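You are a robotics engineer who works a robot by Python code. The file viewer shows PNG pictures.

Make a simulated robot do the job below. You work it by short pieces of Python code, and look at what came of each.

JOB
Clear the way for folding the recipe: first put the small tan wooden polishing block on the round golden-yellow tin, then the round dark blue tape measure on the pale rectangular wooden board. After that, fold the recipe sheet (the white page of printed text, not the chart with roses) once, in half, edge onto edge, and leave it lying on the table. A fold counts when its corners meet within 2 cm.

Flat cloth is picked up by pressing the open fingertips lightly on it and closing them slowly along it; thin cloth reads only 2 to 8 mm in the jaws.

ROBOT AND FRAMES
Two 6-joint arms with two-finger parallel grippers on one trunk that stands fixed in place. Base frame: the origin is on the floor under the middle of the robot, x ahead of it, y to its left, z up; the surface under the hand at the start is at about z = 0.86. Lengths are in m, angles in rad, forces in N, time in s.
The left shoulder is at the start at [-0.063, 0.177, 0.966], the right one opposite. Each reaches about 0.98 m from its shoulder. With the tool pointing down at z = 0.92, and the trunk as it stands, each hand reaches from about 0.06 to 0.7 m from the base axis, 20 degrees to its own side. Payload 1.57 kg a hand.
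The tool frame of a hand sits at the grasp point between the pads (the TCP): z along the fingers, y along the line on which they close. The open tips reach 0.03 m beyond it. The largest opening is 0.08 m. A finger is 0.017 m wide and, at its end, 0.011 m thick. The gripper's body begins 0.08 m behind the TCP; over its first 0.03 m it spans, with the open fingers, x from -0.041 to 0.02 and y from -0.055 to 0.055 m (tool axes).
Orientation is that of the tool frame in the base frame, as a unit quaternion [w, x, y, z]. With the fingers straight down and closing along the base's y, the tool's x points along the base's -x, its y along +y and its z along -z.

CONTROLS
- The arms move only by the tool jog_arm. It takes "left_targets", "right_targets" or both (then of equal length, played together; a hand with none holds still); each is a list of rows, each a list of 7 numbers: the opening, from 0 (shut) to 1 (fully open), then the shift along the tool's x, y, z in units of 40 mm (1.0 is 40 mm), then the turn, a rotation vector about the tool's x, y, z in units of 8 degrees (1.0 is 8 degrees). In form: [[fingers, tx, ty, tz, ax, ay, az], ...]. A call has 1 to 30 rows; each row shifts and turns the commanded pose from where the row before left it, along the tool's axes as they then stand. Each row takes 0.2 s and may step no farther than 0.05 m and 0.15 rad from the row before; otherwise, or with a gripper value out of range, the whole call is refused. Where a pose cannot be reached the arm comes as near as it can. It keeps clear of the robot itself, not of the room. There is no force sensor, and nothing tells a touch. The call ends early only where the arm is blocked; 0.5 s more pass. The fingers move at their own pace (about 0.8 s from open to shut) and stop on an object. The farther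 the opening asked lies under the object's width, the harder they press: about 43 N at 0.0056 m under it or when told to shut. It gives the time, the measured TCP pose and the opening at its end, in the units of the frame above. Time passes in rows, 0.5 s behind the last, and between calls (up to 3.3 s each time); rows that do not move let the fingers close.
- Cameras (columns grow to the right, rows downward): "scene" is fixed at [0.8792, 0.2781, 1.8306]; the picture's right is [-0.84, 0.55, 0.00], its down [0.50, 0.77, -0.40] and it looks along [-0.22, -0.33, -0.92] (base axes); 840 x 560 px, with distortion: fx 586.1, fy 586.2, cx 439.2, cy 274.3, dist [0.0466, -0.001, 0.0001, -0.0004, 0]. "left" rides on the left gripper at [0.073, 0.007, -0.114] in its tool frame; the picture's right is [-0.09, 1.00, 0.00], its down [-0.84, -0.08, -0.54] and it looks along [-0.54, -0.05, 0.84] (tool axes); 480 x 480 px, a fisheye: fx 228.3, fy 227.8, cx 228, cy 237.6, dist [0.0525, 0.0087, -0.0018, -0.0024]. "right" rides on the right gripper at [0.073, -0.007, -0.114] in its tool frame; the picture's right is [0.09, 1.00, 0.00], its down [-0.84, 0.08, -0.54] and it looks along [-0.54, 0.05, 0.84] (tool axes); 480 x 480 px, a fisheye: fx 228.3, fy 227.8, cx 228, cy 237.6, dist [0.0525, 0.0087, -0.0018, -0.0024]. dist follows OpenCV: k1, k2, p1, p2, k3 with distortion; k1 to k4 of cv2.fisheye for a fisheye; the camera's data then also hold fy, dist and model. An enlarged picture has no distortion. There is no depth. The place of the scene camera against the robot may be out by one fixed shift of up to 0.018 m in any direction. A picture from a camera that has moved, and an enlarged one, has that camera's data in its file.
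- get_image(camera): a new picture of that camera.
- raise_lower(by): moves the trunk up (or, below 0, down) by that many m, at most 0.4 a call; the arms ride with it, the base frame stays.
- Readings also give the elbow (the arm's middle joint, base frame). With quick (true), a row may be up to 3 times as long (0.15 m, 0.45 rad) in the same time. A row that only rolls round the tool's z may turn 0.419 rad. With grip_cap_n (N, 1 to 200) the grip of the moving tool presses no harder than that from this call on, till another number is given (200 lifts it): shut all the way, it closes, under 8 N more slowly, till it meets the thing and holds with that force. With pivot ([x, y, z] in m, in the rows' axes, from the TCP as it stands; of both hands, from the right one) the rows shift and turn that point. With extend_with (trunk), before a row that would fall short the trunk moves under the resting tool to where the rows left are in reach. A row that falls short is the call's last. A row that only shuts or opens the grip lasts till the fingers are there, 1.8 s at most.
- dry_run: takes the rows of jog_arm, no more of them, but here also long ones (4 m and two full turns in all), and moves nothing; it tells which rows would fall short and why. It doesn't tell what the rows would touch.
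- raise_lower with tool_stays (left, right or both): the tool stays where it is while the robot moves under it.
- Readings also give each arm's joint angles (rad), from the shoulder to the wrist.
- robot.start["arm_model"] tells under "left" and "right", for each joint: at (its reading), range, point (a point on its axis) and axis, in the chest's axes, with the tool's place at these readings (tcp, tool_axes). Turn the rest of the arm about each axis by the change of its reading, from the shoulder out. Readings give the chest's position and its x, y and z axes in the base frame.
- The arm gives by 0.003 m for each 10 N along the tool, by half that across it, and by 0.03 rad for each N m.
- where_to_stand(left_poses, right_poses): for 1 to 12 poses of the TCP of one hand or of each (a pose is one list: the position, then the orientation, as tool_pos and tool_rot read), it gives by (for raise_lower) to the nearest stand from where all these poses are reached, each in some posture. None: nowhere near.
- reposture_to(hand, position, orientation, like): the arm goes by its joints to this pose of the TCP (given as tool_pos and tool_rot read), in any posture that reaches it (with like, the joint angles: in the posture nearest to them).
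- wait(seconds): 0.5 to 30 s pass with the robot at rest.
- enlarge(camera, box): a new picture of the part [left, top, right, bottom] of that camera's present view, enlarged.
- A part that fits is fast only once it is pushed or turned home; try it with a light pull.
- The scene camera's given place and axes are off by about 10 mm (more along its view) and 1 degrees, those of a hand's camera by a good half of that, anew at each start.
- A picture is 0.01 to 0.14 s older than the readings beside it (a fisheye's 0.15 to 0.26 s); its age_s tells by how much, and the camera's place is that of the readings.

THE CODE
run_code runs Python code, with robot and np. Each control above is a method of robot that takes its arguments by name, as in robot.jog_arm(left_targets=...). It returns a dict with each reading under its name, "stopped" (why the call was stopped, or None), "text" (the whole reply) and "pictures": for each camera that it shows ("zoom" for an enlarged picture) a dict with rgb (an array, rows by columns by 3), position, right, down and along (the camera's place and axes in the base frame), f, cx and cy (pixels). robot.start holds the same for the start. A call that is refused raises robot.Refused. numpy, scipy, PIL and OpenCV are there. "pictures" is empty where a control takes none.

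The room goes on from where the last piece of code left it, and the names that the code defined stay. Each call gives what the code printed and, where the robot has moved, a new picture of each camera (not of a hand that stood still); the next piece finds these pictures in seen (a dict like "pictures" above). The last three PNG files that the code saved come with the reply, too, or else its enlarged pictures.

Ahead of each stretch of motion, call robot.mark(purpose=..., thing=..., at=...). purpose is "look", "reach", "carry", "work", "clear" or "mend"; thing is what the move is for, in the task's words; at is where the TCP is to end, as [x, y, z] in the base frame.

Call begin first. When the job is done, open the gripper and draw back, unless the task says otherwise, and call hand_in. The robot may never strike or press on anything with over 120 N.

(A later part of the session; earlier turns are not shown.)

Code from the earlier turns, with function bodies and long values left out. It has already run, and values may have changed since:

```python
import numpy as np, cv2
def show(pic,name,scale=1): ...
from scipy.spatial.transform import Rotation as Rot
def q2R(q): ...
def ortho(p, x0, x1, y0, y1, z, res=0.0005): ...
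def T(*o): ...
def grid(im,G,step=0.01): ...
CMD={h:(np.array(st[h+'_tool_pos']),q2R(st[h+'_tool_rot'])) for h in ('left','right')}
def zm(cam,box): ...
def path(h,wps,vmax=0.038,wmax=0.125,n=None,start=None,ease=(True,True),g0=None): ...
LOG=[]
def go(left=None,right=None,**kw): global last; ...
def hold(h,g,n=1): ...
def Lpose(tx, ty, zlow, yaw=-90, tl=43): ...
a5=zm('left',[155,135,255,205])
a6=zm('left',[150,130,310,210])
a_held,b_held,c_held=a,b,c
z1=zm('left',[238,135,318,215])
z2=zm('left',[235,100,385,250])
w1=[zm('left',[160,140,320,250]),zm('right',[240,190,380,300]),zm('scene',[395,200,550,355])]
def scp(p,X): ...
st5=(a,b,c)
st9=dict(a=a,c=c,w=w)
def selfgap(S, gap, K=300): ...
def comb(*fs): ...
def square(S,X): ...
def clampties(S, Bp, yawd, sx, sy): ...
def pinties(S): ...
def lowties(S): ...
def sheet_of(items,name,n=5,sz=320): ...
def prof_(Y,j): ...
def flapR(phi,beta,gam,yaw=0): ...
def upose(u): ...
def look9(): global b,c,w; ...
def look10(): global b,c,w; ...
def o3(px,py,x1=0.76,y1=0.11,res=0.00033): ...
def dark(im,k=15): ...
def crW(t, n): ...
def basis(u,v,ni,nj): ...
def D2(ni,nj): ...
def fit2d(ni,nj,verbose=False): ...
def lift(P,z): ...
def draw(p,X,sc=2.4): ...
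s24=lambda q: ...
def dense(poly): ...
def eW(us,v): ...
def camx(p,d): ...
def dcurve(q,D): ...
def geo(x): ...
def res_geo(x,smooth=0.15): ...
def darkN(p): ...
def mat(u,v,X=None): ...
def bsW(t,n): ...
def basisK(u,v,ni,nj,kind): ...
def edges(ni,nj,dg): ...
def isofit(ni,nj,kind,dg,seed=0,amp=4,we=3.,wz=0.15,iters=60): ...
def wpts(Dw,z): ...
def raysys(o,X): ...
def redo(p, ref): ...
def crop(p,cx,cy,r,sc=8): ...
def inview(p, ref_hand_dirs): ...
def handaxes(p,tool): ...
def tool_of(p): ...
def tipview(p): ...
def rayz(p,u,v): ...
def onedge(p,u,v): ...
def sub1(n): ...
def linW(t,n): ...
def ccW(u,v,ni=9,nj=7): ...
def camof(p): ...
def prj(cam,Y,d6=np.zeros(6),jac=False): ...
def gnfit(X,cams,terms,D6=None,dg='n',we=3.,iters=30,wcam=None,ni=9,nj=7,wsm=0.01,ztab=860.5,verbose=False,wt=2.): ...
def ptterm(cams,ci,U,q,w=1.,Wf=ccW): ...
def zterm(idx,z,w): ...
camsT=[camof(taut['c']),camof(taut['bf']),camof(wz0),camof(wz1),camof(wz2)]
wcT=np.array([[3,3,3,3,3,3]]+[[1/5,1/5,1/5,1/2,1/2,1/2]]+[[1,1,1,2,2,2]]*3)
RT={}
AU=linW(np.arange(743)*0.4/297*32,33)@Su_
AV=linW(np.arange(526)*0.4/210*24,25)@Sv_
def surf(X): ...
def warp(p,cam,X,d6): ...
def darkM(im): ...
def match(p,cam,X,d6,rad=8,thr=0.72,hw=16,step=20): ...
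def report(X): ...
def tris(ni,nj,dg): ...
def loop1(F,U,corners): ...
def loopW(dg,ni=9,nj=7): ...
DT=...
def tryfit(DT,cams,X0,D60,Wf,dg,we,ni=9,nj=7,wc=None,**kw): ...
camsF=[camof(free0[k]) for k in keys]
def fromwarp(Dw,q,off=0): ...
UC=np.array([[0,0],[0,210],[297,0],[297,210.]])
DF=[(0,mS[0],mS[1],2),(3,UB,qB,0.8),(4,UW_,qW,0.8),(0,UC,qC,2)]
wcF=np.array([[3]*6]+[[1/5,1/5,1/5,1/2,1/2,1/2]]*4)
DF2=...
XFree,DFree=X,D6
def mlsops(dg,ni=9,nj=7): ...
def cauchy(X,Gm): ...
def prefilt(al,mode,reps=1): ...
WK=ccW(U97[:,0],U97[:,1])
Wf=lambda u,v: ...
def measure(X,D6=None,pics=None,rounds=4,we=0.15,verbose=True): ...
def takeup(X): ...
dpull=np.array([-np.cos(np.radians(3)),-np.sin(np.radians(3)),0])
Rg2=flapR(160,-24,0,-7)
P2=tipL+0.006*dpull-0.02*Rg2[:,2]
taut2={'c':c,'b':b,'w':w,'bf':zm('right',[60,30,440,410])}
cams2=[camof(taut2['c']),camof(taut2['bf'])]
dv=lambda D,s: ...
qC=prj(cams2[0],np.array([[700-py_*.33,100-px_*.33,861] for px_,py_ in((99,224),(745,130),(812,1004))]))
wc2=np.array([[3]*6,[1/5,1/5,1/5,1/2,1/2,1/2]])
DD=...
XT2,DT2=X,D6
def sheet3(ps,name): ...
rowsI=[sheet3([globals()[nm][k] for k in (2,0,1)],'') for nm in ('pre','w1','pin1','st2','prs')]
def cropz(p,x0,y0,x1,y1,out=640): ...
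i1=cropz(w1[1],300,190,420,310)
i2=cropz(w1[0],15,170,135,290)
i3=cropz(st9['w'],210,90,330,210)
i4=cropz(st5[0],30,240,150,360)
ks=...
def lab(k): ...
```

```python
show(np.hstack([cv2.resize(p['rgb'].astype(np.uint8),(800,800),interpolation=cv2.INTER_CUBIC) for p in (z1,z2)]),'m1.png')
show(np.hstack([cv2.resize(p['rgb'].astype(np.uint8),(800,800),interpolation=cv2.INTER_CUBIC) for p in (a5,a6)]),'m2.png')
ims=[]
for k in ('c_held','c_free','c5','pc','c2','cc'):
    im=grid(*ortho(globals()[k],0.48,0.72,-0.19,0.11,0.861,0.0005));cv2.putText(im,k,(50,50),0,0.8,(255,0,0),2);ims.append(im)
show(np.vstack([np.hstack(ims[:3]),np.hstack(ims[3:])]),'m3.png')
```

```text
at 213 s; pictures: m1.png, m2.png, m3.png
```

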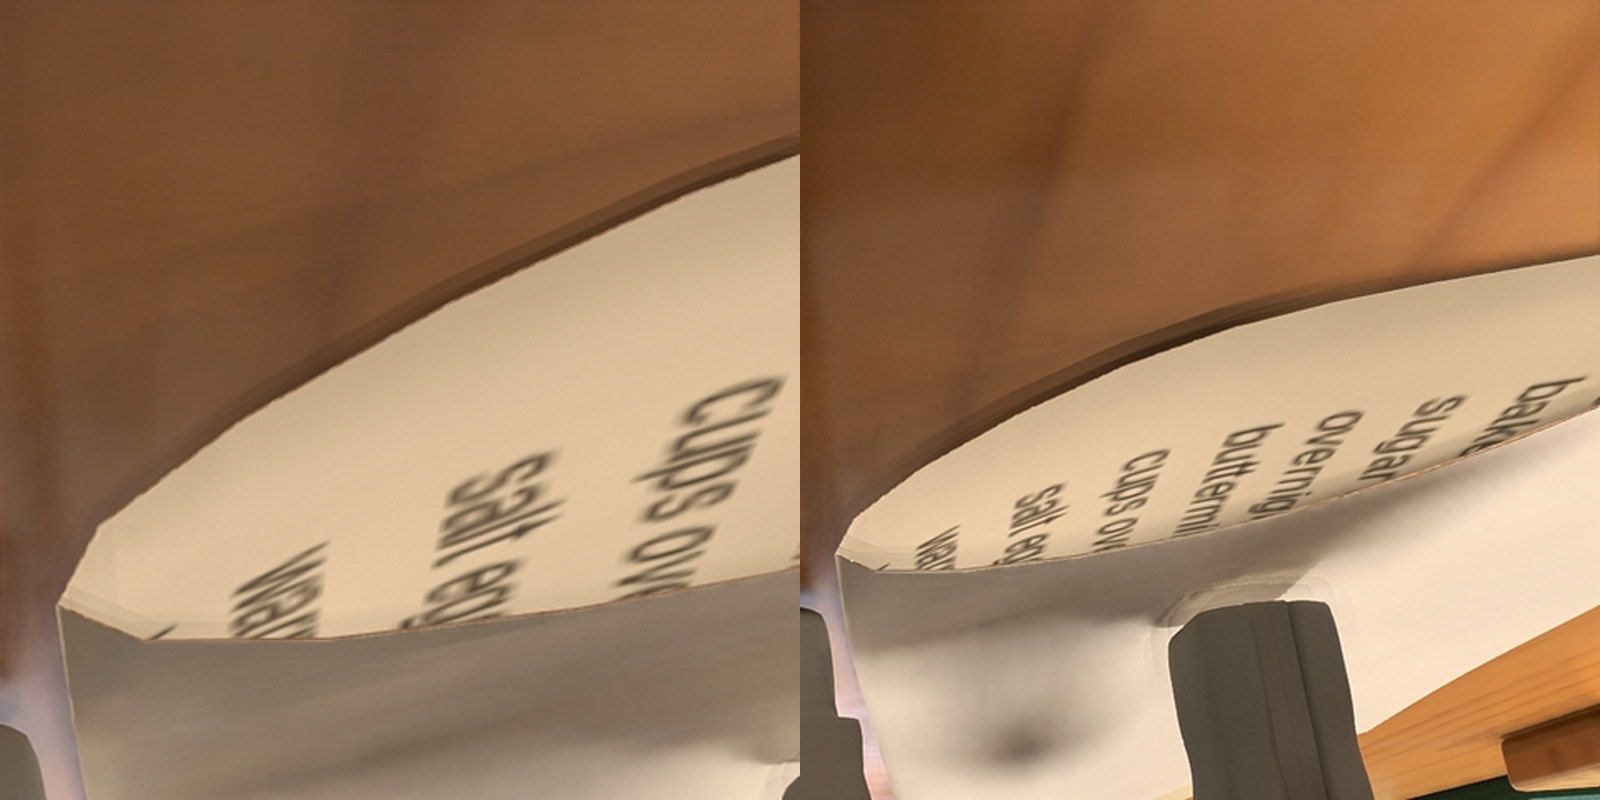

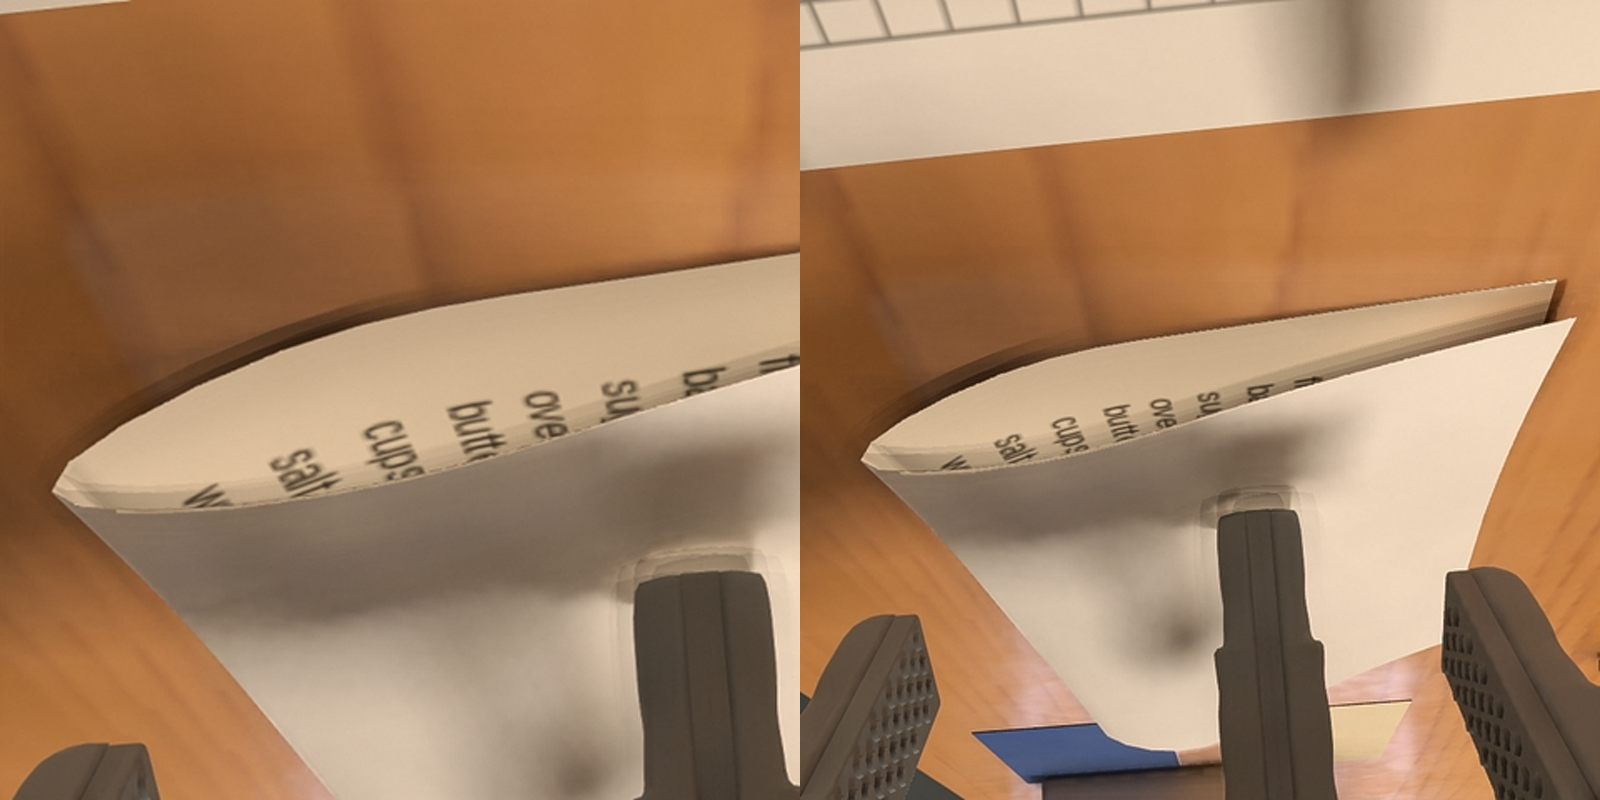

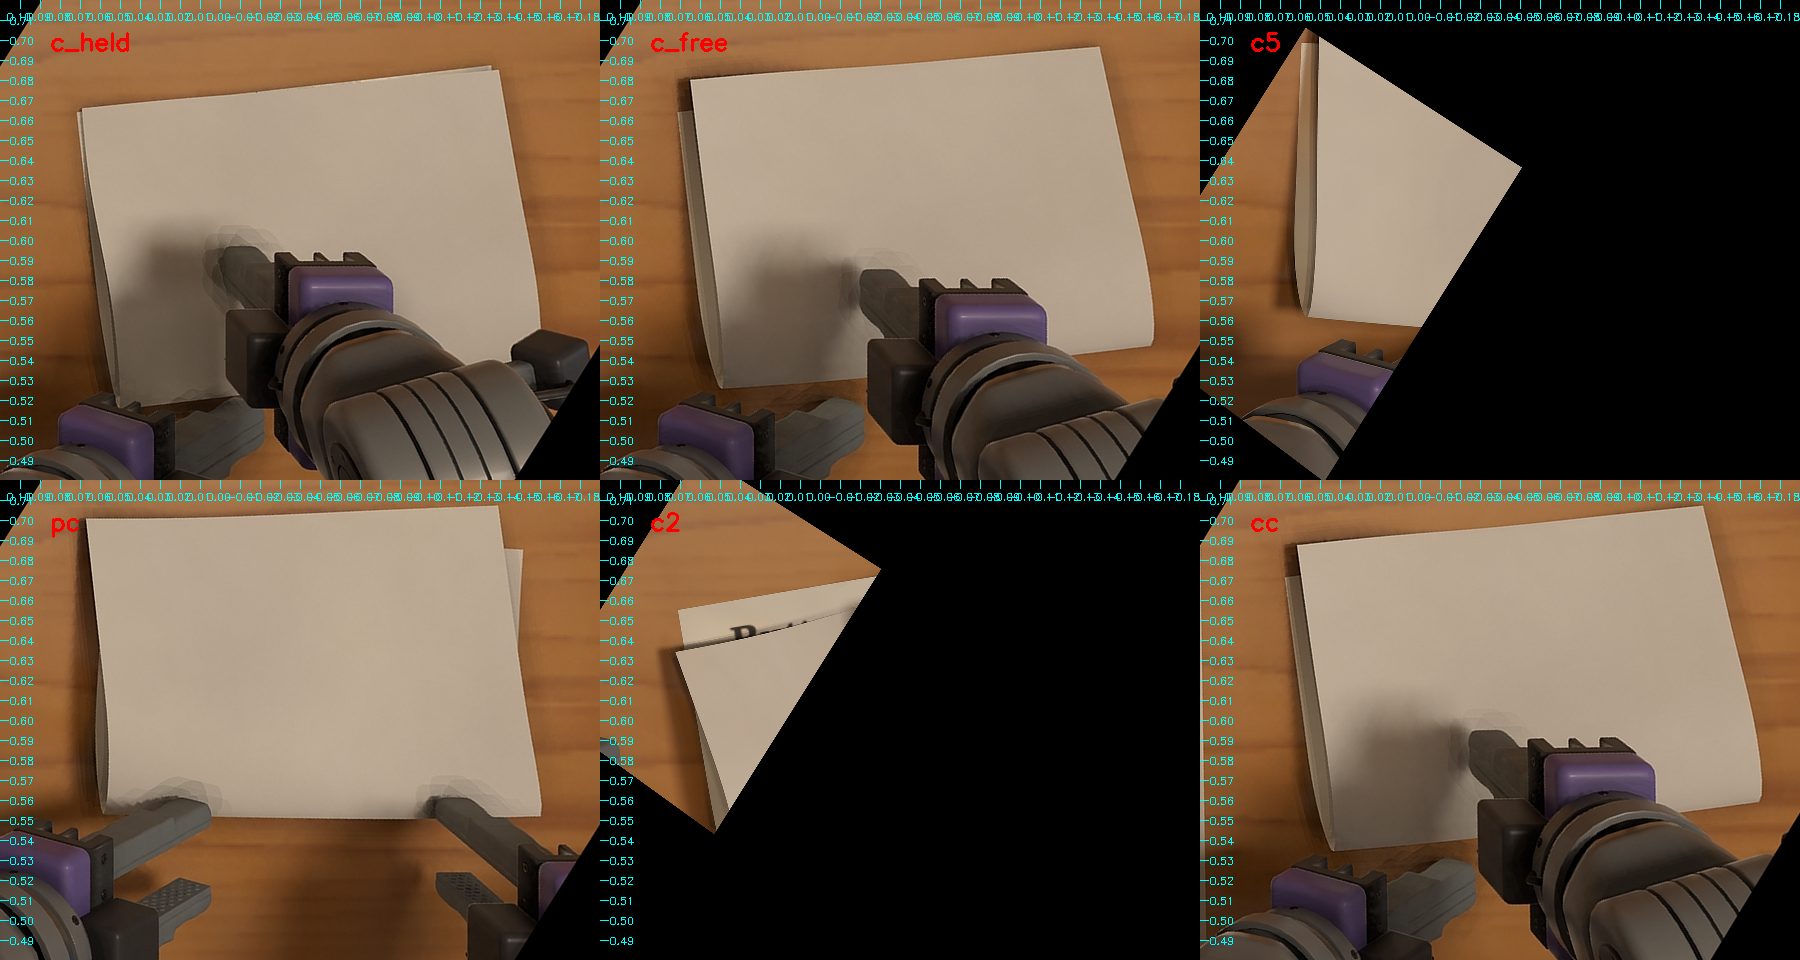

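```python
def o5(px_,py_): return np.array([0.72-py_*0.0005,0.11-px_*0.0005,0.861])
s_=480/800
print(np.round(z1['position'],4),np.round(a_held['position'],4))
Xa,e=T(scp(c_held,o5(119.5,406.5)),(z1,60*s_,604*s_));print('apex',Xa.round(4),e)
Xc=o5(78,113);print('C',Xc,'len',np.hypot(*(Xa-Xc)[:2])*1000)
n_=np.cross(Xa-Xc,[0,0,1]);n_/=np.linalg.norm(n_)
def onpl(p,u,v):
    o,d=rayz(p,u,v);return o+d*((Xc-o)@n_)/(d@n_)
lo=np.array([onpl(z1,u*s_,v*s_) for u,v in((60,604),(103,524),(240,418),(440,305),(670,205))]);up=np.array([onpl(z1,u*s_,v*s_) for u,v in((60,604),(145,641),(330,638),(560,607))])
for Pz in (lo,up): print((Pz*1000).round(1).tolist(),(np.linalg.norm(np.diff(Pz,axis=0),axis=1)*1000).round(1))
im,G_=ortho(c_held,0.50,0.68,0.0,0.09,0.861,0.0002);show(grid(im,G_),'s.png')
show(a_held,'a.png',2)
```

```text
[0.5176 0.1389 0.9199] [0.5176 0.1389 0.9199]
apex [0.5224 0.054  0.8776] [0.0006, 0.0006]
C [0.6635 0.071  0.861 ] len 142.09397880258211
[[521.9, 53.9, 877.9], [524.2, 54.2, 874.2], [530.9, 55.0, 869.8], [540.5, 56.2, 865.5], [551.2, 57.5, 862.3]] [ 4.4  8.1 10.5 11.2]
[[521.9, 53.9, 877.9], [525.6, 54.4, 880.3], [533.8, 55.4, 881.3], [543.8, 56.6, 881.2]] [ 4.4  8.3 10.1]
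at 213 s; pictures: s.png, a.png
```

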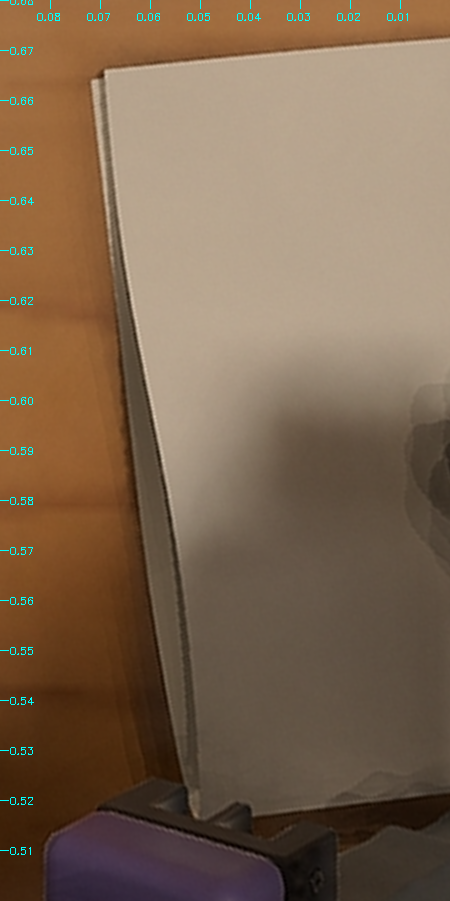

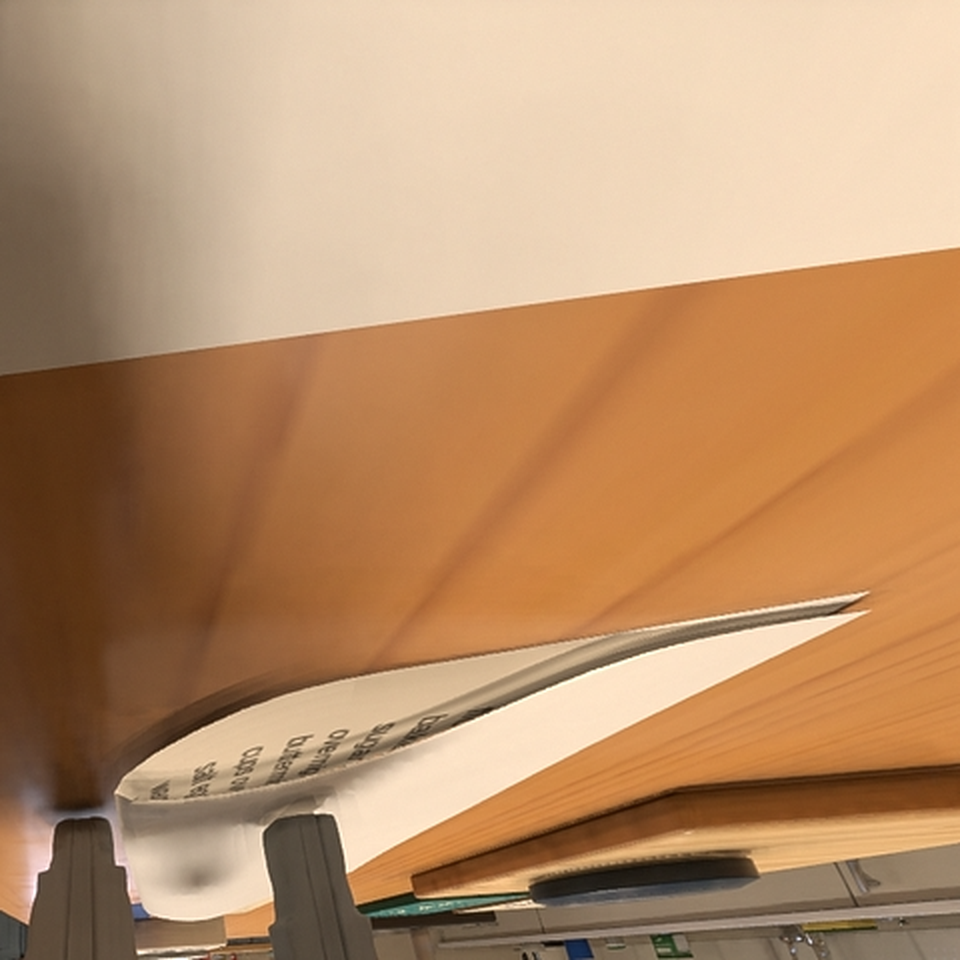

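```python
PS=2*np.eye(63)-WK
for nm,X in (('free',XFree),('taut',RT['best'][0]),('taut2',XT2)):
    print(nm);report(np.linalg.solve(PS,X))
```

```text
free
z
[[  5.   4.   3.   4.   3.   3.   1.]
 [  4.   7.  10.  10.   7.   5.   4.]
 [  8.  13.  10.   5.   4.   6.   5.]
 [ 11.  16.  12.   4.   3.   4.   5.]
 [  3.  14.  13.   5.   4.   5.   6.]
 [  8.  17.  17.  10.  18.  20.  13.]
 [ 38.  32.  28.  30.  23.  15.  16.]
 [ 34.  19.  15.  15.   6.   1.   5.]
 [ 20.  10.   4.  -3.  -8. -14.  -9.]]
lu | lv
[[37. 37. 37. 37. 37. 37. 37. 35. 35. 35. 35. 35. 35.]
 [37. 37. 37. 37. 37. 37. 37. 35. 35. 35. 35. 35. 35.]
 [37. 37. 37. 37. 36. 37. 37. 35. 35. 35. 35. 35. 35.]
 [37. 35. 36. 37. 38. 37. 37. 35. 34. 35. 34. 35. 35.]
 [36. 33. 33. 36. 35. 36. 36. 35. 34. 35. 35. 35. 35.]
 [35. 27. 30. 35. 37. 39. 36. 35. 34. 35. 34. 34. 35.]
 [37. 39. 37. 39. 40. 40. 37. 34. 35. 34. 36. 35. 33.]
 [37. 38. 37. 37. 37. 37. 37. 35. 34. 35. 38. 35. 33.]]
diag a | b
[[51. 51. 51. 51. 51. 51. 51. 51. 51. 51. 51. 51.]
 [51. 50. 51. 51. 50. 50. 51. 51. 51. 51. 51. 51.]
 [51. 51. 50. 50. 50. 51. 51. 51. 51. 50. 51. 51.]
 [49. 49. 50. 51. 51. 52. 51. 49. 50. 51. 51. 50.]
 [48. 47. 49. 48. 49. 48. 51. 48. 49. 50. 51. 51.]
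 [42. 42. 46. 48. 51. 49. 48. 46. 48. 50. 52. 51.]
 [50. 51. 52. 58. 55. 46. 52. 51. 51. 51. 52. 55.]
 [51. 50. 52. 55. 50. 41. 50. 51. 50. 50. 52. 58.]]
taut
z
[[ 1.  2.  5.  8. 12. 14. 14.]
 [ 2.  7. 13. 18. 19. 19. 21.]
 [ 5. 13. 12.  7. 13. 20. 24.]
 [ 9.  4.  2.  2.  4. 10. 19.]
 [26. 10.  2.  2.  3.  9. 16.]
 [16. 10.  5.  6. 16. 18.  6.]
 [41. 18. 11. 17.  6.  2.  2.]
 [32. 14.  2. -4. -5. -3.  7.]
 [35. 26. 14.  7. 19. 27. 34.]]
lu | lv
[[36. 37. 37. 37. 37. 37. 37. 35. 35. 35. 34. 34. 35.]
 [38. 37. 37. 37. 37. 37. 37. 35. 35. 35. 35. 35. 35.]
 [35. 36. 36. 37. 37. 37. 37. 36. 34. 35. 34. 35. 35.]
 [42. 35. 37. 36. 37. 37. 37. 34. 35. 35. 35. 35. 35.]
 [33. 33. 33. 36. 37. 35. 36. 34. 34. 35. 35. 35. 34.]
 [32. 26. 30. 35. 35. 35. 37. 36. 35. 35. 34. 33. 34.]
 [38. 38. 37. 39. 35. 42. 37. 36. 32. 35. 35. 35. 33.]
 [36. 37. 38. 37. 32. 32. 35. 36. 35. 35. 35. 34. 35.]]
diag a | b
[[50. 51. 51. 50. 51. 52. 50. 51. 51. 51. 50. 50.]
 [51. 50. 50. 50. 51. 51. 51. 51. 51. 51. 51. 51.]
 [48. 50. 50. 51. 51. 51. 50. 51. 50. 50. 51. 51.]
 [49. 49. 50. 51. 51. 52. 53. 50. 51. 50. 50. 50.]
 [42. 47. 49. 50. 48. 46. 53. 48. 49. 50. 51. 50.]
 [40. 42. 47. 43. 44. 50. 49. 45. 48. 51. 53. 46.]
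 [50. 51. 50. 50. 50. 52. 55. 50. 52. 51. 53. 51.]
 [49. 51. 50. 42. 43. 47. 51. 50. 51. 51. 49. 46.]]
taut2
z
[[ 9. 12. 16. 20. 23. 24. 25.]
 [11. 16. 23. 28. 28. 28. 28.]
 [13. 23. 20. 12. 16. 21. 23.]
 [19. 10.  5.  4.  5.  8. 15.]
 [39. 16.  4.  4.  4.  6.  9.]
 [33. 13.  4.  5. 13. 12.  3.]
 [50. 20.  9. 15.  7.  2.  1.]
 [38. 16.  6.  2.  1.  0.  1.]
 [32. 29. 14.  5.  6.  8.  5.]]
lu | lv
[[37. 38. 37. 37. 37. 37. 37. 35. 35. 35. 34. 35. 35.]
 [37. 38. 36. 37. 37. 37. 37. 35. 35. 35. 34. 35. 35.]
 [38. 35. 35. 36. 36. 37. 37. 36. 34. 35. 34. 35. 35.]
 [37. 35. 37. 37. 37. 37. 37. 35. 35. 35. 35. 35. 35.]
 [35. 34. 34. 35. 36. 37. 37. 34. 32. 36. 35. 35. 35.]
 [35. 28. 31. 35. 36. 36. 37. 37. 35. 35. 35. 34. 36.]
 [36. 38. 37. 37. 36. 38. 37. 38. 30. 36. 35. 35. 35.]
 [37. 37. 36. 36. 37. 36. 37. 36. 35. 35. 35. 35. 35.]]
diag a | b
[[51. 51. 51. 51. 51. 51. 51. 51. 51. 51. 51. 51.]
 [52. 49. 49. 50. 51. 51. 50. 51. 50. 51. 51. 51.]
 [46. 48. 50. 50. 51. 50. 51. 50. 50. 50. 50. 51.]
 [46. 48. 51. 51. 51. 51. 51. 50. 51. 50. 50. 50.]
 [47. 46. 49. 49. 49. 49. 51. 49. 49. 50. 51. 51.]
 [45. 43. 48. 47. 48. 51. 51. 44. 48. 50. 51. 51.]
 [50. 48. 50. 50. 50. 51. 53. 50. 51. 51. 51. 51.]
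 [50. 50. 50. 50. 50. 50. 49. 50. 49. 51. 51. 51.]]
at 213 s; pictures: none, as the robot has not moved
```

```python
DD2=DD+[(0,UC[[0,1,3]],qC,1)]
for ni,nj in ((7,9),(8,9),(9,9),(10,9),(11,9),(12,9),(13,9),(17,9),(9,5),(9,6),(9,7),(9,8),(9,10),(9,13)):
    Wf=lambda u,v:ccW(u,v,ni,nj)
    Xn,Dn,cs=tryfit(DD2,cams2,XT2,DT2,Wf,'n',[0.02],ni,nj,wc=wc2,wsm=0.003);print(ni,nj,cs[:2].round(1))
```

```text
7 9 [287.1 241.2]
8 9 [277.5 222. ]
9 9 [2.7 7. ]
10 9 [44.9 29.6]
11 9 [11.4 12.6]
12 9 [5.5 6.2]
13 9 [3.8 6.6]
17 9 [2.7 5. ]
9 5 [ 4.2 10.1]
9 6 [20.7 33.7]
9 7 [3.7 8.5]
9 8 [3.6 8.9]
9 10 [3.  7.2]
9 13 [2.7 6.6]
at 213 s; pictures: none, as the robot has not moved
```

```python
def rep5(X,ni=9,nj=5,skip=True):
    Y=X.reshape(ni,nj,3);np.set_printoptions(linewidth=220,suppress=True,precision=1);pad=lambda A:np.vstack([A,np.zeros((ni-len(A),A.shape[1]))])
    print('   z | lu | lv | diag a | diag b')
    for row in np.hstack([Y[...,2]-860,np.full((ni,1),np.nan),pad(np.linalg.norm(np.diff(Y,axis=0),axis=2)),np.full((ni,1),np.nan),np.linalg.norm(np.diff(Y,axis=1),axis=2),np.full((ni,1),np.nan),pad(np.linalg.norm(Y[1:,1:]-Y[:-1,:-1],axis=2)),np.full((ni,1),np.nan),pad(np.linalg.norm(Y[1:,:-1]-Y[:-1,1:],axis=2))]):
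        print(' '.join('  |' if np.isnan(x) else '%5.1f'%x for x in row))
    np.set_printoptions(precision=4)
W95=lambda u,v:ccW(u,v,9,5);U95=edges(9,5,'n')[2];K95=W95(U95[:,0],U95[:,1])
DTt=[(0,*DT[0][1:]),(1,*DT[1][1:])]+DT[2:]
N5={}
for nm,DDx,cams,X,D6,wc in (('taut',DTt,camsT,*RT['best'],wcT),('taut2',DD2,cams2,XT2,DT2,wc2),('free',DF2[:3]+[DF[3]],camsF,XFree,DFree,wcF)):
    Xn,Dn,cs=tryfit(DDx,cams,X,D6,W95,'n',[0.05],9,5,wc=wc,wsm=0.003);N5[nm]=(Xn,Dn);print(nm,cs.round(1));print('control');rep5(Xn);print('surface');rep5(K95@Xn)
```

```text
.0  65.2
  6.0  19.6   2.3  18.7  25.2   |  35.3  39.0  36.5  38.4  35.8   |  53.1  55.3  52.6  53.3   |  61.2  65.3  64.1  63.8   |  65.4  64.0  63.2  64.7
  6.4   0.4   0.3   4.0  18.1   |  44.6  35.7  37.6  37.2  41.2   |  53.1  52.5  52.0  52.3   |  61.4  64.1  64.4  68.4   |  65.9  64.7  63.8  64.2
 29.7   1.2   0.3   0.5  16.7   |  39.9  32.8  36.8  45.7  36.9   |  51.4  53.4  52.3  54.8   |  56.9  65.2  65.8  59.8   |  67.1  62.0  64.3  66.0
 11.4   5.2   0.9  28.5   1.1   |  39.6  23.9  43.3  39.0  33.2   |  55.6  53.2  55.2  58.2   |  53.8  64.2  50.9  64.0   |  64.3  60.5  65.3  60.5
 46.1   6.2  26.2   0.2   0.5   |  44.6  41.6  46.7  48.6  45.2   |  56.7  56.8  57.8  50.6   |  69.5  65.0  72.5  71.7   |  70.0  68.4  69.1  67.7
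 29.5   1.4 -10.4 -14.4  -2.3   |  34.6  39.0  42.3  49.7  41.6   |  54.7  54.1  54.3  53.9   |  62.7  69.3  63.4  64.1   |  62.5  66.2  63.8  71.8
 36.1  20.2   2.4  34.2  34.5   |   0.0   0.0   0.0   0.0   0.0   |  47.8  55.0  66.4  51.7   |   0.0   0.0   0.0   0.0   |   0.0   0.0   0.0   0.0
surface
   z | lu | lv | diag a | diag b
  0.5   3.2   7.5  10.2  11.9   |  36.1  37.2  36.9  36.8  37.4   |  52.0  52.3  52.1  52.1   |  63.6  63.9  63.7  64.7   |  63.6  64.0  63.9  64.0
  1.9  10.2  16.2  18.8  18.4   |  37.6  36.5  36.7  36.6  36.7   |  52.2  51.9  52.0  53.1   |  63.6  62.6  63.2  64.3   |  64.3  63.9  63.6  64.1
  5.3  12.0   8.5  16.0  23.0   |  36.3  36.1  36.7  37.2  36.5   |  52.1  52.0  51.7  52.8   |  61.7  63.5  63.9  64.3   |  63.4  63.7  63.4  64.0
 10.0   4.1   1.9   7.0  19.0   |  38.7  35.5  36.8  37.1  39.2   |  51.6  52.3  51.9  52.5   |  61.2  63.3  64.1  65.9   |  63.8  63.5  63.5  63.7
 23.2   4.8   1.4   6.0  14.5   |  31.8  32.4  36.0  36.1  36.2   |  50.8  51.9  52.1  52.5   |  56.5  61.7  61.5  60.3   |  64.6  62.5  63.8  63.7
 19.7   7.0   7.1  14.8   3.4   |  29.1  28.4  33.3  34.1  35.2   |  52.6  51.8  50.5  52.2   |  54.4  58.9  55.8  61.0   |  62.4  60.6  64.1  62.8
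 38.1  12.2  12.6   4.2   0.1   |  35.6  36.3  36.0  35.9  38.4   |  51.8  50.6  51.5  51.0   |  62.1  62.1  59.7  63.1   |  64.8  62.8  65.4  62.8
 33.1   8.3  -1.7  -2.9   3.9   |  34.6  37.4  34.4  34.6  37.4   |  52.9  52.2  51.6  51.9   |  62.9  62.1  55.3  58.9   |  61.2  62.8  62.6  63.6
 36.1  19.9  10.2  29.3  34.5   |   0.0   0.0   0.0   0.0   0.0   |  48.9  50.0  53.6  48.0   |   0.0   0.0   0.0   0.0   |   0.0   0.0   0.0   0.0
taut2 [ 4.3 10.2  0.   1.6  0.   0.4  6.3]
control
   z | lu | lv | diag a | diag b
  9.6  13.3  20.0  20.6  21.7   |  37.7  37.2  39.0  37.0  37.3   |  52.2  52.4  51.8  52.9   |  64.5  65.6  63.7  63.8   |  63.6  63.9  65.0  64.7
  8.8  19.5  33.1  30.0  29.1   |  37.2  40.4  41.2  37.8  37.5   |  52.2  52.9  52.2  52.1   |  67.6  61.6  63.9  64.9   |  63.7  64.1  65.1  64.6
 15.1  31.0   7.1  20.1  23.7   |  38.3  39.0  37.0  37.1  37.0   |  54.0  56.8  52.4  53.5   |  58.0  65.8  64.0  64.7   |  67.3  63.3  62.8  64.4
 15.0   2.6   1.6   3.7  11.7   |  43.3  39.0  37.1  38.1  36.9   |  54.1  53.3  51.7  52.4   |  58.1  65.6  64.4  65.5   |  66.0  66.3  63.9  63.4
 44.3   2.8   3.4   1.6  12.0   |  43.9  33.5  35.4  40.8  37.2   |  52.6  54.5  52.4  52.5   |  63.3  64.6  63.9  60.5   |  65.9  64.0  62.8  65.0
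 25.7   2.1   2.2  22.3   0.5   |  43.4  25.0  40.6  40.9  37.8   |  56.7  54.2  53.4  55.9   |  59.0  64.7  57.5  65.2   |  66.9  62.0  64.3  64.4
 54.8   1.5  22.1   0.5   0.5   |  45.0  41.3  40.3  37.2  37.6   |  60.4  57.9  54.8  51.6   |  67.5  65.5  64.5  64.8   |  69.0  67.8  64.6  63.4
 32.9   4.5  -0.5  -1.7   0.6   |  37.0  38.4  35.8  37.5  36.5   |  54.5  54.0  52.6  52.7   |  64.9  64.0  63.9  63.8   |  64.5  63.3  64.4  64.0
 40.9  22.0   1.1   9.9   5.9   |   0.0   0.0   0.0   0.0   0.0   |  51.5  52.2  53.7  51.9   |   0.0   0.0   0.0   0.0   |   0.0   0.0   0.0   0.0
surface
   z | lu | lv | diag a | diag b
  9.6  13.8  19.0  20.6  21.7   |  37.5  37.4  36.7  36.5  37.0   |  52.2  52.2  52.0  52.7   |  64.6  63.8  63.4  63.7   |  63.7  63.8  63.7  64.5
  9.9  19.7  25.9  27.0  27.1   |  37.3  36.1  36.3  36.7  36.9   |  52.2  51.7  51.8  52.3   |  63.2  61.4  63.1  64.4   |  64.2  63.6  63.3  63.8
 14.1  20.8  13.9  18.3  22.7   |  36.7  34.5  36.3  36.8  36.8   |  52.0  51.9  51.6  52.8   |  59.2  62.6  63.7  64.4   |  63.1  63.3  63.0  64.0
 19.6   8.4   3.9   6.6  13.6   |  35.5  35.3  36.7  36.8  36.6   |  50.9  52.3  52.0  52.4   |  58.4  63.0  63.9  64.1   |  61.4  63.4  63.5  63.2
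 36.8   8.1   3.2   5.6  10.2   |  33.2  33.3  35.3  36.1  36.8   |  49.9  51.6  52.2  51.8   |  58.4  61.3  62.2  61.4   |  63.7  62.7  63.4  63.9
 33.2   7.5   6.5  12.0   2.3   |  31.8  29.7  34.4  36.1  37.4   |  53.0  52.0  51.2  52.2   |  57.7  60.1  59.6  62.6   |  62.3  60.5  63.8  64.4
 46.9  11.2  11.5   4.9   0.5   |  35.0  36.2  35.9  36.4  37.4   |  51.8  50.2  51.6  51.7   |  60.6  61.6  62.2  63.7   |  64.3  62.8  64.2  63.7
 37.6  11.1   3.4   1.0   1.4   |  35.7  36.7  35.4  36.5  36.6   |  52.4  51.9  52.4  52.3   |  62.7  63.1  63.0  63.5   |  63.6  62.1  63.6  63.8
 40.9  21.7   5.7   7.9   5.9   |   0.0   0.0   0.0   0.0   0.0   |  51.6  51.2  52.0  52.0   |   0.0   0.0   0.0   0.0   |   0.0   0.0   0.0   0.0
free [ 3.9 22.8 26.7  0.   2.5  0.   0.3  2. ]
control
   z | lu | lv | diag a | diag b
  5.0   3.3   3.6   2.7   1.3   |  37.0  37.2  38.2  36.9  37.2   |  52.3  52.2  52.1  52.3   |  64.1  65.8  64.2  63.6   |  63.7  63.9  63.4  63.9
  4.4   8.4  10.0   5.6   3.6   |  37.4  37.7  37.0  36.8  36.4   |  52.0  53.4  51.3  51.5   |  64.8  64.1  62.1  63.0   |  63.9  64.3  64.0  63.8
  7.8  13.8   0.7   6.1   6.0   |  37.8  36.7  36.7  36.4  38.0   |  52.5  53.1  51.9  52.1   |  64.9  63.6  62.8  64.4   |  64.2  65.0  63.8  64.0
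 14.4  17.4   1.3   0.8   4.2   |  37.4  35.8  37.1  38.9  36.2   |  53.0  52.5  51.9  52.8   |  62.7  63.7  65.2  65.0   |  64.4  64.8  64.3  64.1
  0.7  18.3   0.9   0.9   5.7   |  40.7  31.1  38.4  38.1  37.5   |  53.0  53.3  53.0  52.3   |  62.2  66.0  63.6  61.9   |  66.6  62.6  64.3  65.6
  1.6  22.1   2.3  26.6  14.3   |  45.6  25.0  44.0  42.3  36.0   |  54.6  55.3  56.1  53.8   |  54.6  59.6  61.1  66.4   |  62.7  62.4  65.6  64.0
 46.4  27.7  37.6  20.5  11.6   |  46.7  39.9  41.2  51.6  39.4   |  55.1  52.1  56.0  50.8   |  70.5  65.3  85.5  64.5   |  66.4  68.0  64.7  68.6
 30.6  11.4  18.3  -7.7   0.5   |  35.4  37.5  37.4  30.5  33.0   |  51.5  54.0  64.3  48.9   |  61.4  64.3  70.2  47.5   |  63.6  64.2  64.6  67.5
 18.2   5.2  -2.2 -10.9  -9.9   |   0.0   0.0   0.0   0.0   0.0   |  50.5  52.7  54.5  49.7   |   0.0   0.0   0.0   0.0   |   0.0   0.0   0.0   0.0
surface
   z | lu | lv | diag a | diag b
  5.0   3.6   3.4   2.6   1.3   |  37.0  37.2  37.4  37.0  37.1   |  52.3  52.2  52.2  52.3   |  64.3  64.8  64.2  63.6   |  63.7  63.8  63.6  64.0
  5.0   7.8   7.3   5.3   3.6   |  37.4  37.1  36.5  36.6  36.7   |  52.2  52.5  51.7  51.7   |  64.3  63.7  62.8  63.2   |  63.9  64.0  63.7  63.7
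  8.3  10.9   4.5   4.8   5.3   |  37.0  36.7  36.6  36.8  37.4   |  52.2  52.1  51.7  52.0   |  63.9  63.2  63.2  64.2   |  63.7  63.9  63.7  63.9
 11.2  13.6   3.7   2.1   4.7   |  37.0  35.6  36.8  36.9  36.6   |  52.1  51.8  51.8  52.5   |  62.5  63.0  63.5  64.1   |  63.4  63.2  63.8  63.7
  3.0  13.6   4.5   4.6   6.8   |  35.0  32.4  35.5  35.9  36.8   |  51.5  51.5  52.0  52.2   |  60.3  61.2  61.6  62.2   |  62.4  61.7  63.6  64.2
  8.5  17.9  12.1  18.0  12.5   |  34.0  27.8  34.0  37.7  36.4   |  51.1  51.1  51.3  51.9   |  54.5  58.8  61.0  62.9   |  61.7  60.9  63.7  63.9
 36.9  27.0  26.4  17.8  10.3   |  37.1  36.3  37.3  42.8  37.7   |  51.7  51.6  53.2  51.1   |  62.4  64.5  71.4  62.9   |  63.8  63.3  64.1  65.6
 31.1  16.6  13.9   0.3   0.6   |  37.2  37.3  36.6  33.5  33.9   |  51.2  52.8  56.5  49.7   |  63.0  64.8  66.0  53.2   |  63.3  63.6  63.8  66.4
 18.2   6.1  -2.4  -9.4  -9.9   |   0.0   0.0   0.0   0.0   0.0   |  50.8  52.5  53.1  50.0   |   0.0   0.0   0.0   0.0   |   0.0   0.0   0.0   0.0
at 213 s; pictures: none, as the robot has not moved
```

```python
E5,L5,_=edges(9,5,'b')
for nm in ('taut2','taut','free'):
    Xc=N5[nm][0]
    for f_ in (0,0.2,0.3,0.4,0.5,0.6,0.8):
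        X=K95@Xc+f_*(Xc-K95@Xc);e=np.linalg.norm(X[E5[:,0]]-X[E5[:,1]],axis=1)-L5
        print(nm,f_,'median|e| %.2f  p75 %.2f p90 %.2f'%(np.median(abs(e)),np.percentile(abs(e),75),np.percentile(abs(e),90)))
PS5=2*np.eye(45)-K95
for nm in ('taut2','free'): print(nm);rep5(np.linalg.solve(PS5,N5[nm][0]))
```

```text
taut2 0 median|e| 0.62  p75 1.02 p90 2.12
taut2 0.2 median|e| 0.47  p75 0.89 p90 1.69
taut2 0.3 median|e| 0.46  p75 0.80 p90 1.48
taut2 0.4 median|e| 0.43  p75 0.84 p90 1.56
taut2 0.5 median|e| 0.45  p75 0.87 p90 1.60
taut2 0.6 median|e| 0.51  p75 0.94 p90 1.74
taut2 0.8 median|e| 0.62  p75 1.39 p90 3.00
taut 0 median|e| 0.68  p75 1.53 p90 2.61
taut 0.2 median|e| 0.57  p75 1.32 p90 2.54
taut 0.3 median|e| 0.58  p75 1.35 p90 2.68
taut 0.4 median|e| 0.64  p75 1.72 p90 2.79
taut 0.5 median|e| 0.63  p75 1.79 p90 3.04
taut 0.6 median|e| 0.84  p75 2.01 p90 3.76
taut 0.8 median|e| 1.07  p75 2.48 p90 4.56
free 0 median|e| 0.57  p75 1.04 p90 2.59
free 0.2 median|e| 0.53  p75 0.96 p90 2.36
free 0.3 median|e| 0.51  p75 0.95 p90 2.42
free 0.4 median|e| 0.49  p75 0.92 p90 2.40
free 0.5 median|e| 0.46  p75 0.92 p90 2.66
free 0.6 median|e| 0.50  p75 1.19 p90 2.82
free 0.8 median|e| 0.63  p75 1.68 p90 3.55
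taut2
   z | lu | lv | diag a | diag b
  9.6  13.6  19.3  20.5  21.7   |  37.6  37.1  37.5  36.5  37.0   |  52.2  52.3  52.0  52.7   |  64.4  64.4  63.5  63.7   |  63.6  63.8  64.1  64.5
  9.6  19.0  28.3  27.6  27.5   |  37.2  37.8  37.6  37.1  37.1   |  52.1  52.1  52.0  52.2   |  64.8  61.4  63.3  64.5   |  63.8  63.8  63.8  64.1
 14.8  24.9  10.9  19.1  22.9   |  37.1  35.1  36.4  36.7  36.8   |  52.4  53.3  51.8  53.0   |  58.7  63.3  63.6  64.4   |  64.2  63.1  62.8  64.0
 17.9   6.6   3.9   6.0  12.9   |  37.8  36.8  36.6  37.3  36.7   |  52.2  52.5  51.8  52.3   |  58.3  63.8  63.9  64.5   |  62.7  64.5  63.5  63.4
 39.5   6.8   4.2   4.0  10.9   |  36.5  33.3  35.2  37.4  36.9   |  50.0  52.6  52.1  52.0   |  59.5  62.5  62.4  61.1   |  64.2  62.9  63.0  64.2
 30.2   6.6   4.8  16.1   1.8   |  35.3  27.8  36.6  37.5  37.5   |  54.2  52.5  51.5  53.3   |  58.0  61.2  58.8  63.5   |  63.0  61.0  63.9  64.3
 49.6   7.9  16.3   2.8   0.7   |  38.1  38.2  36.8  36.7  37.4   |  54.0  52.4  52.5  51.6   |  62.3  63.0  62.7  64.0   |  66.0  64.0  64.2  63.6
 35.9   9.6   2.5   0.4   1.3   |  35.9  36.8  35.6  36.7  36.5   |  53.0  52.6  52.3  52.4   |  63.3  63.2  63.1  63.5   |  63.5  62.6  63.8  63.8
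 40.9  22.2   4.5   8.8   5.9   |   0.0   0.0   0.0   0.0   0.0   |  51.5  51.5  52.4  51.9   |   0.0   0.0   0.0   0.0   |   0.0   0.0   0.0   0.0
free
   z | lu | lv | diag a | diag b
  5.0   3.5   3.5   2.6   1.3   |  37.0  37.2  37.7  36.9  37.1   |  52.3  52.2  52.1  52.3   |  64.2  65.1  64.2  63.6   |  63.7  63.8  63.5  64.0
  4.9   7.8   8.3   5.3   3.5   |  37.3  37.3  36.6  36.7  36.6   |  52.0  52.8  51.5  51.7   |  64.4  63.8  62.6  63.1   |  63.8  64.1  63.8  63.8
  8.0  11.8   3.0   5.4   5.5   |  37.3  36.7  36.6  36.5  37.6   |  52.3  52.4  51.7  52.0   |  64.2  63.2  63.0  64.2   |  63.9  64.1  63.7  63.9
 12.2  14.7   3.1   2.0   4.6   |  36.6  35.6  36.7  37.7  36.4   |  52.4  51.9  51.8  52.5   |  62.5  62.9  64.1  64.4   |  63.5  63.7  63.9  63.8
  2.8  15.3   3.6   3.4   6.4   |  37.1  31.8  36.6  35.9  37.0   |  51.8  52.0  52.4  52.1   |  60.9  62.8  61.9  61.9   |  63.7  61.9  63.7  64.5
  6.3  19.6   7.8  21.2  12.9   |  36.7  26.9  36.7  39.4  36.2   |  52.1  52.5  52.4  52.6   |  54.1  59.0  60.5  64.2   |  61.8  61.2  64.4  63.9
 39.7  26.4  30.2  18.1  10.4   |  40.4  37.3  38.5  45.5  38.2   |  52.9  51.4  54.1  51.0   |  65.0  64.3  76.0  63.3   |  64.7  64.6  64.2  66.4
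 30.2  14.3  15.4  -2.9   0.4   |  36.1  37.1  36.7  32.2  33.6   |  51.2  52.9  59.1  49.2   |  62.1  64.2  67.3  51.2   |  63.3  63.7  63.9  66.7
 18.2   5.9  -2.1  -9.7  -9.9   |   0.0   0.0   0.0   0.0   0.0   |  50.8  52.5  53.4  49.9   |   0.0   0.0   0.0   0.0   |   0.0   0.0   0.0   0.0
at 213 s; pictures: none, as the robot has not moved
```

```python
def errs(r):
    for h in ('left','right'): print(h,((np.array(r[h+'_tool_pos'])-CMD[h][0])*1000).round(1),(Rot.from_matrix(q2R(r[h+'_tool_rot'])@CMD[h][1].T).as_rotvec()*1000).round(1),r[h+'_width'])
r=robot.wait(seconds=5);errs(r);print(r['clock'])
Su5=linW(np.arange(743)*0.4/297*32,33)@(sub1(17)@sub1(9));Sv5=linW(np.arange(526)*0.4/210*16,17)@(sub1(9)@sub1(5))
def surf(X):
    if len(X)==45: return np.einsum('ai,ijk,bj->abk',Su5,X.reshape(9,5,3),Sv5,optimize=True)
    return np.einsum('ai,ijk,bj->abk',AU,X.reshape(9,7,3),AV,optimize=True)
WP=lambda u,v:W95(u,v)@PS5
def fit5(DDx,cams,X,D6,we,wc,dg='b',**kw):
    tt=[ptterm(cams,ci,U,q,w_,WP) for ci,U,q,w_ in DDx]
    for w_ in we: X,D6,cs=gnfit(X,cams,tt,D6,dg,w_,wcam=wc,ni=9,nj=5,wsm=0.003,**kw)
    return X,D6,cs
def meas5(X,D6,pics=None,rads=(6,4,4),extra=[]):
    pics=pics or [zm('scene',[400,150,640,380]),zm('right',[60,30,440,410])];cams=[camof(p) for p in pics]
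    wc=np.array([[3]*6]+[[1/5,1/5,1/5,1/2,1/2,1/2]]*(len(pics)-1))
    for rad in rads:
        M=[match(p,cams[i],PS5@X,D6[i],rad=rad) for i,p in enumerate(pics)];DD=[]
        for i,m in enumerate(M):
            if len(m[0]): k=np.linalg.norm(m[3],axis=1)<(0.8 if rad<5 else rad*0.4);DD.append((i,m[0][k],m[1][k],2 if rad<7 else 0.7))
        X,D6,cs=fit5(DD+extra,cams,X,D6,[0.1],wc)
    print([len(d_[1]) for d_ in DD],cs.round(1));return X,D6,pics,M
Xp=np.linalg.solve(PS5,N5['taut2'][0])
Xa,Da,_,_=meas5(Xp,N5['taut2'][1],[taut2['c'],taut2['bf']]);Xb,Db,pb_,_=meas5(Xa,Da)
col=lambda X,j=1:np.linalg.norm(np.diff(X.reshape(9,5,3)[:,j],axis=0),axis=1).round(1)
print(col(Xa));print(col(Xb));print(np.abs(Xa-Xb).max(0))
```

```text
left [ 4.3  2.1 -0. ] [-3.2 -9.3 14.7] 0.0031
right [-3.6  1.   6.2] [ 7.8 14.6  4.5] 0.0002
218.0
[313, 335] [2.8 8.1 1.7 0.  0.2 6.3]
[313, 336] [2.7 7.6 1.7 0.  0.2 6. ]
[37.1 37.8 35.1 36.9 33.2 28.  38.2 36.7]
[37.2 37.7 34.9 37.  33.2 28.  38.1 36.8]
[1.1744 0.944  3.1321]
at 218 s; pictures: scene, 658_zoom.png, 659_zoom.png
```

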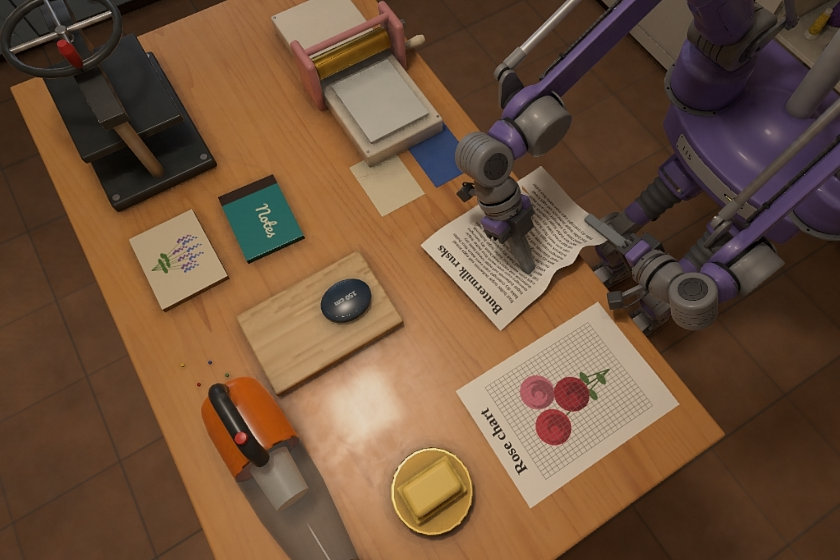

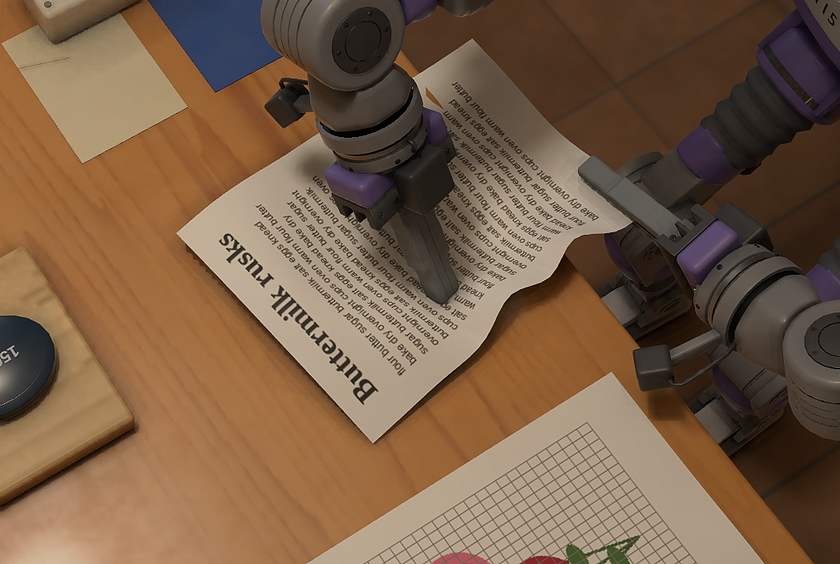

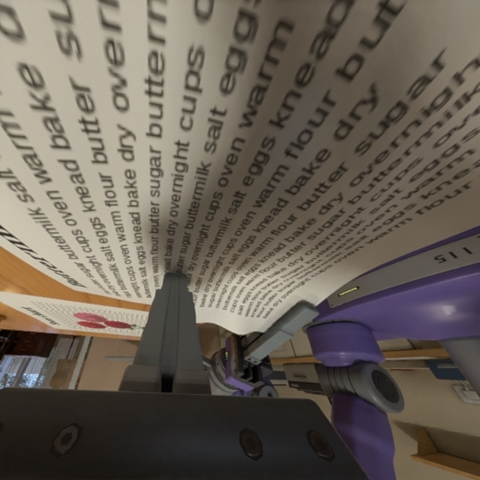

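```python
P3=P2+0.005*dpull
pR3=Lpose(0.5231+0.002,-0.0063,0.8505,103.15,30)
sR=path('right',[(*pR3,0)],n=3);sL=hold('left',0,2)+path('left',[(P3,Rg2,0)],n=4)
robot.mark(purpose='mend',thing='recipe sheet',at=P3.tolist())
r=go(left=sL,right=sR,grip_cap_n=35);errs(r)
Xc_,Dc,pc_,M=meas5(Xb,Db,rads=(10,7,4,4));rep5(Xc_)
show(np.hstack([M[0][4],M[1][4]]),'m.png');show(grid(*ortho(pc_[0],0.35,0.70,-0.20,0.10,0.861,0.00033)),'s.png')
```

```text
left [0.3667 0.0078 0.887 ] err mm [3.8 2.1 0.6] rot deg [-0.29 -1.04  1.18] w 0.0016
right [ 0.5212 -0.0125  0.8909] err mm [-5.6  1.2 10.2] rot deg [0.58 1.26 0.62] w 0.0002
stopped: None clock 219.3 chest [-0.0941, -0.0001, 0.9704]
left [3.8 2.1 0.6] [ -5.1 -18.1  20.6] 0.0016
right [-5.6  1.2 10.2] [10.1 22.  10.8] 0.0002
[280, 304] [2.7 5.9 2.  0.  0.2 4.5]
   z | lu | lv | diag a | diag b
  4.6   8.2  11.4  12.5  13.8   |  37.1  37.3  37.6  36.9  36.9   |  52.6  52.6  52.0  52.4   |  64.4  64.5  63.3  63.9   |  63.6  64.1  64.5  64.4
  6.7  15.5  24.3  24.0  22.2   |  37.3  37.7  37.8  37.3  37.1   |  51.8  52.3  51.9  52.6   |  64.8  61.6  63.2  64.4   |  63.8  63.9  64.0  64.3
 13.2  22.6   8.1  18.4  23.7   |  37.2  35.4  36.7  36.9  36.8   |  52.6  53.2  51.9  52.9   |  58.9  63.3  63.8  64.1   |  64.5  63.3  62.9  64.0
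 15.6   5.3   2.7   5.9  19.0   |  38.2  36.5  36.7  37.4  36.5   |  51.6  52.6  51.8  52.5   |  58.1  63.9  64.0  64.7   |  62.5  64.1  63.6  63.7
 37.9   5.3   3.1   2.3  16.1   |  36.9  38.0  35.1  36.6  36.6   |  50.2  52.4  52.2  52.4   |  62.5  63.2  63.3  63.3   |  63.7  64.7  62.5  63.8
 31.1   5.5   1.7   3.0  13.4   |  36.4  27.0  35.9  38.3  36.8   |  52.4  52.7  51.2  51.5   |  59.2  60.5  63.1  61.3   |  62.0  60.5  62.7  64.8
 46.9   7.2   1.4   7.2   1.2   |  37.6  37.9  38.0  37.7  37.1   |  53.4  51.1  50.7  52.6   |  61.6  64.7  61.4  64.0   |  66.1  61.2  65.3  64.5
 34.4  10.2 -10.3 -18.4 -22.5   |  36.1  37.1  35.4  36.8  37.2   |  53.6  51.7  53.5  51.9   |  63.7  63.5  62.4  63.3   |  64.4  63.5  64.9  64.4
 39.5  21.7   1.2 -17.1 -15.2   |   0.0   0.0   0.0   0.0   0.0   |  51.9  52.7  52.6  52.6   |   0.0   0.0   0.0   0.0   |   0.0   0.0   0.0   0.0
at 219 s; pictures: scene, left, m.png, s.png
```

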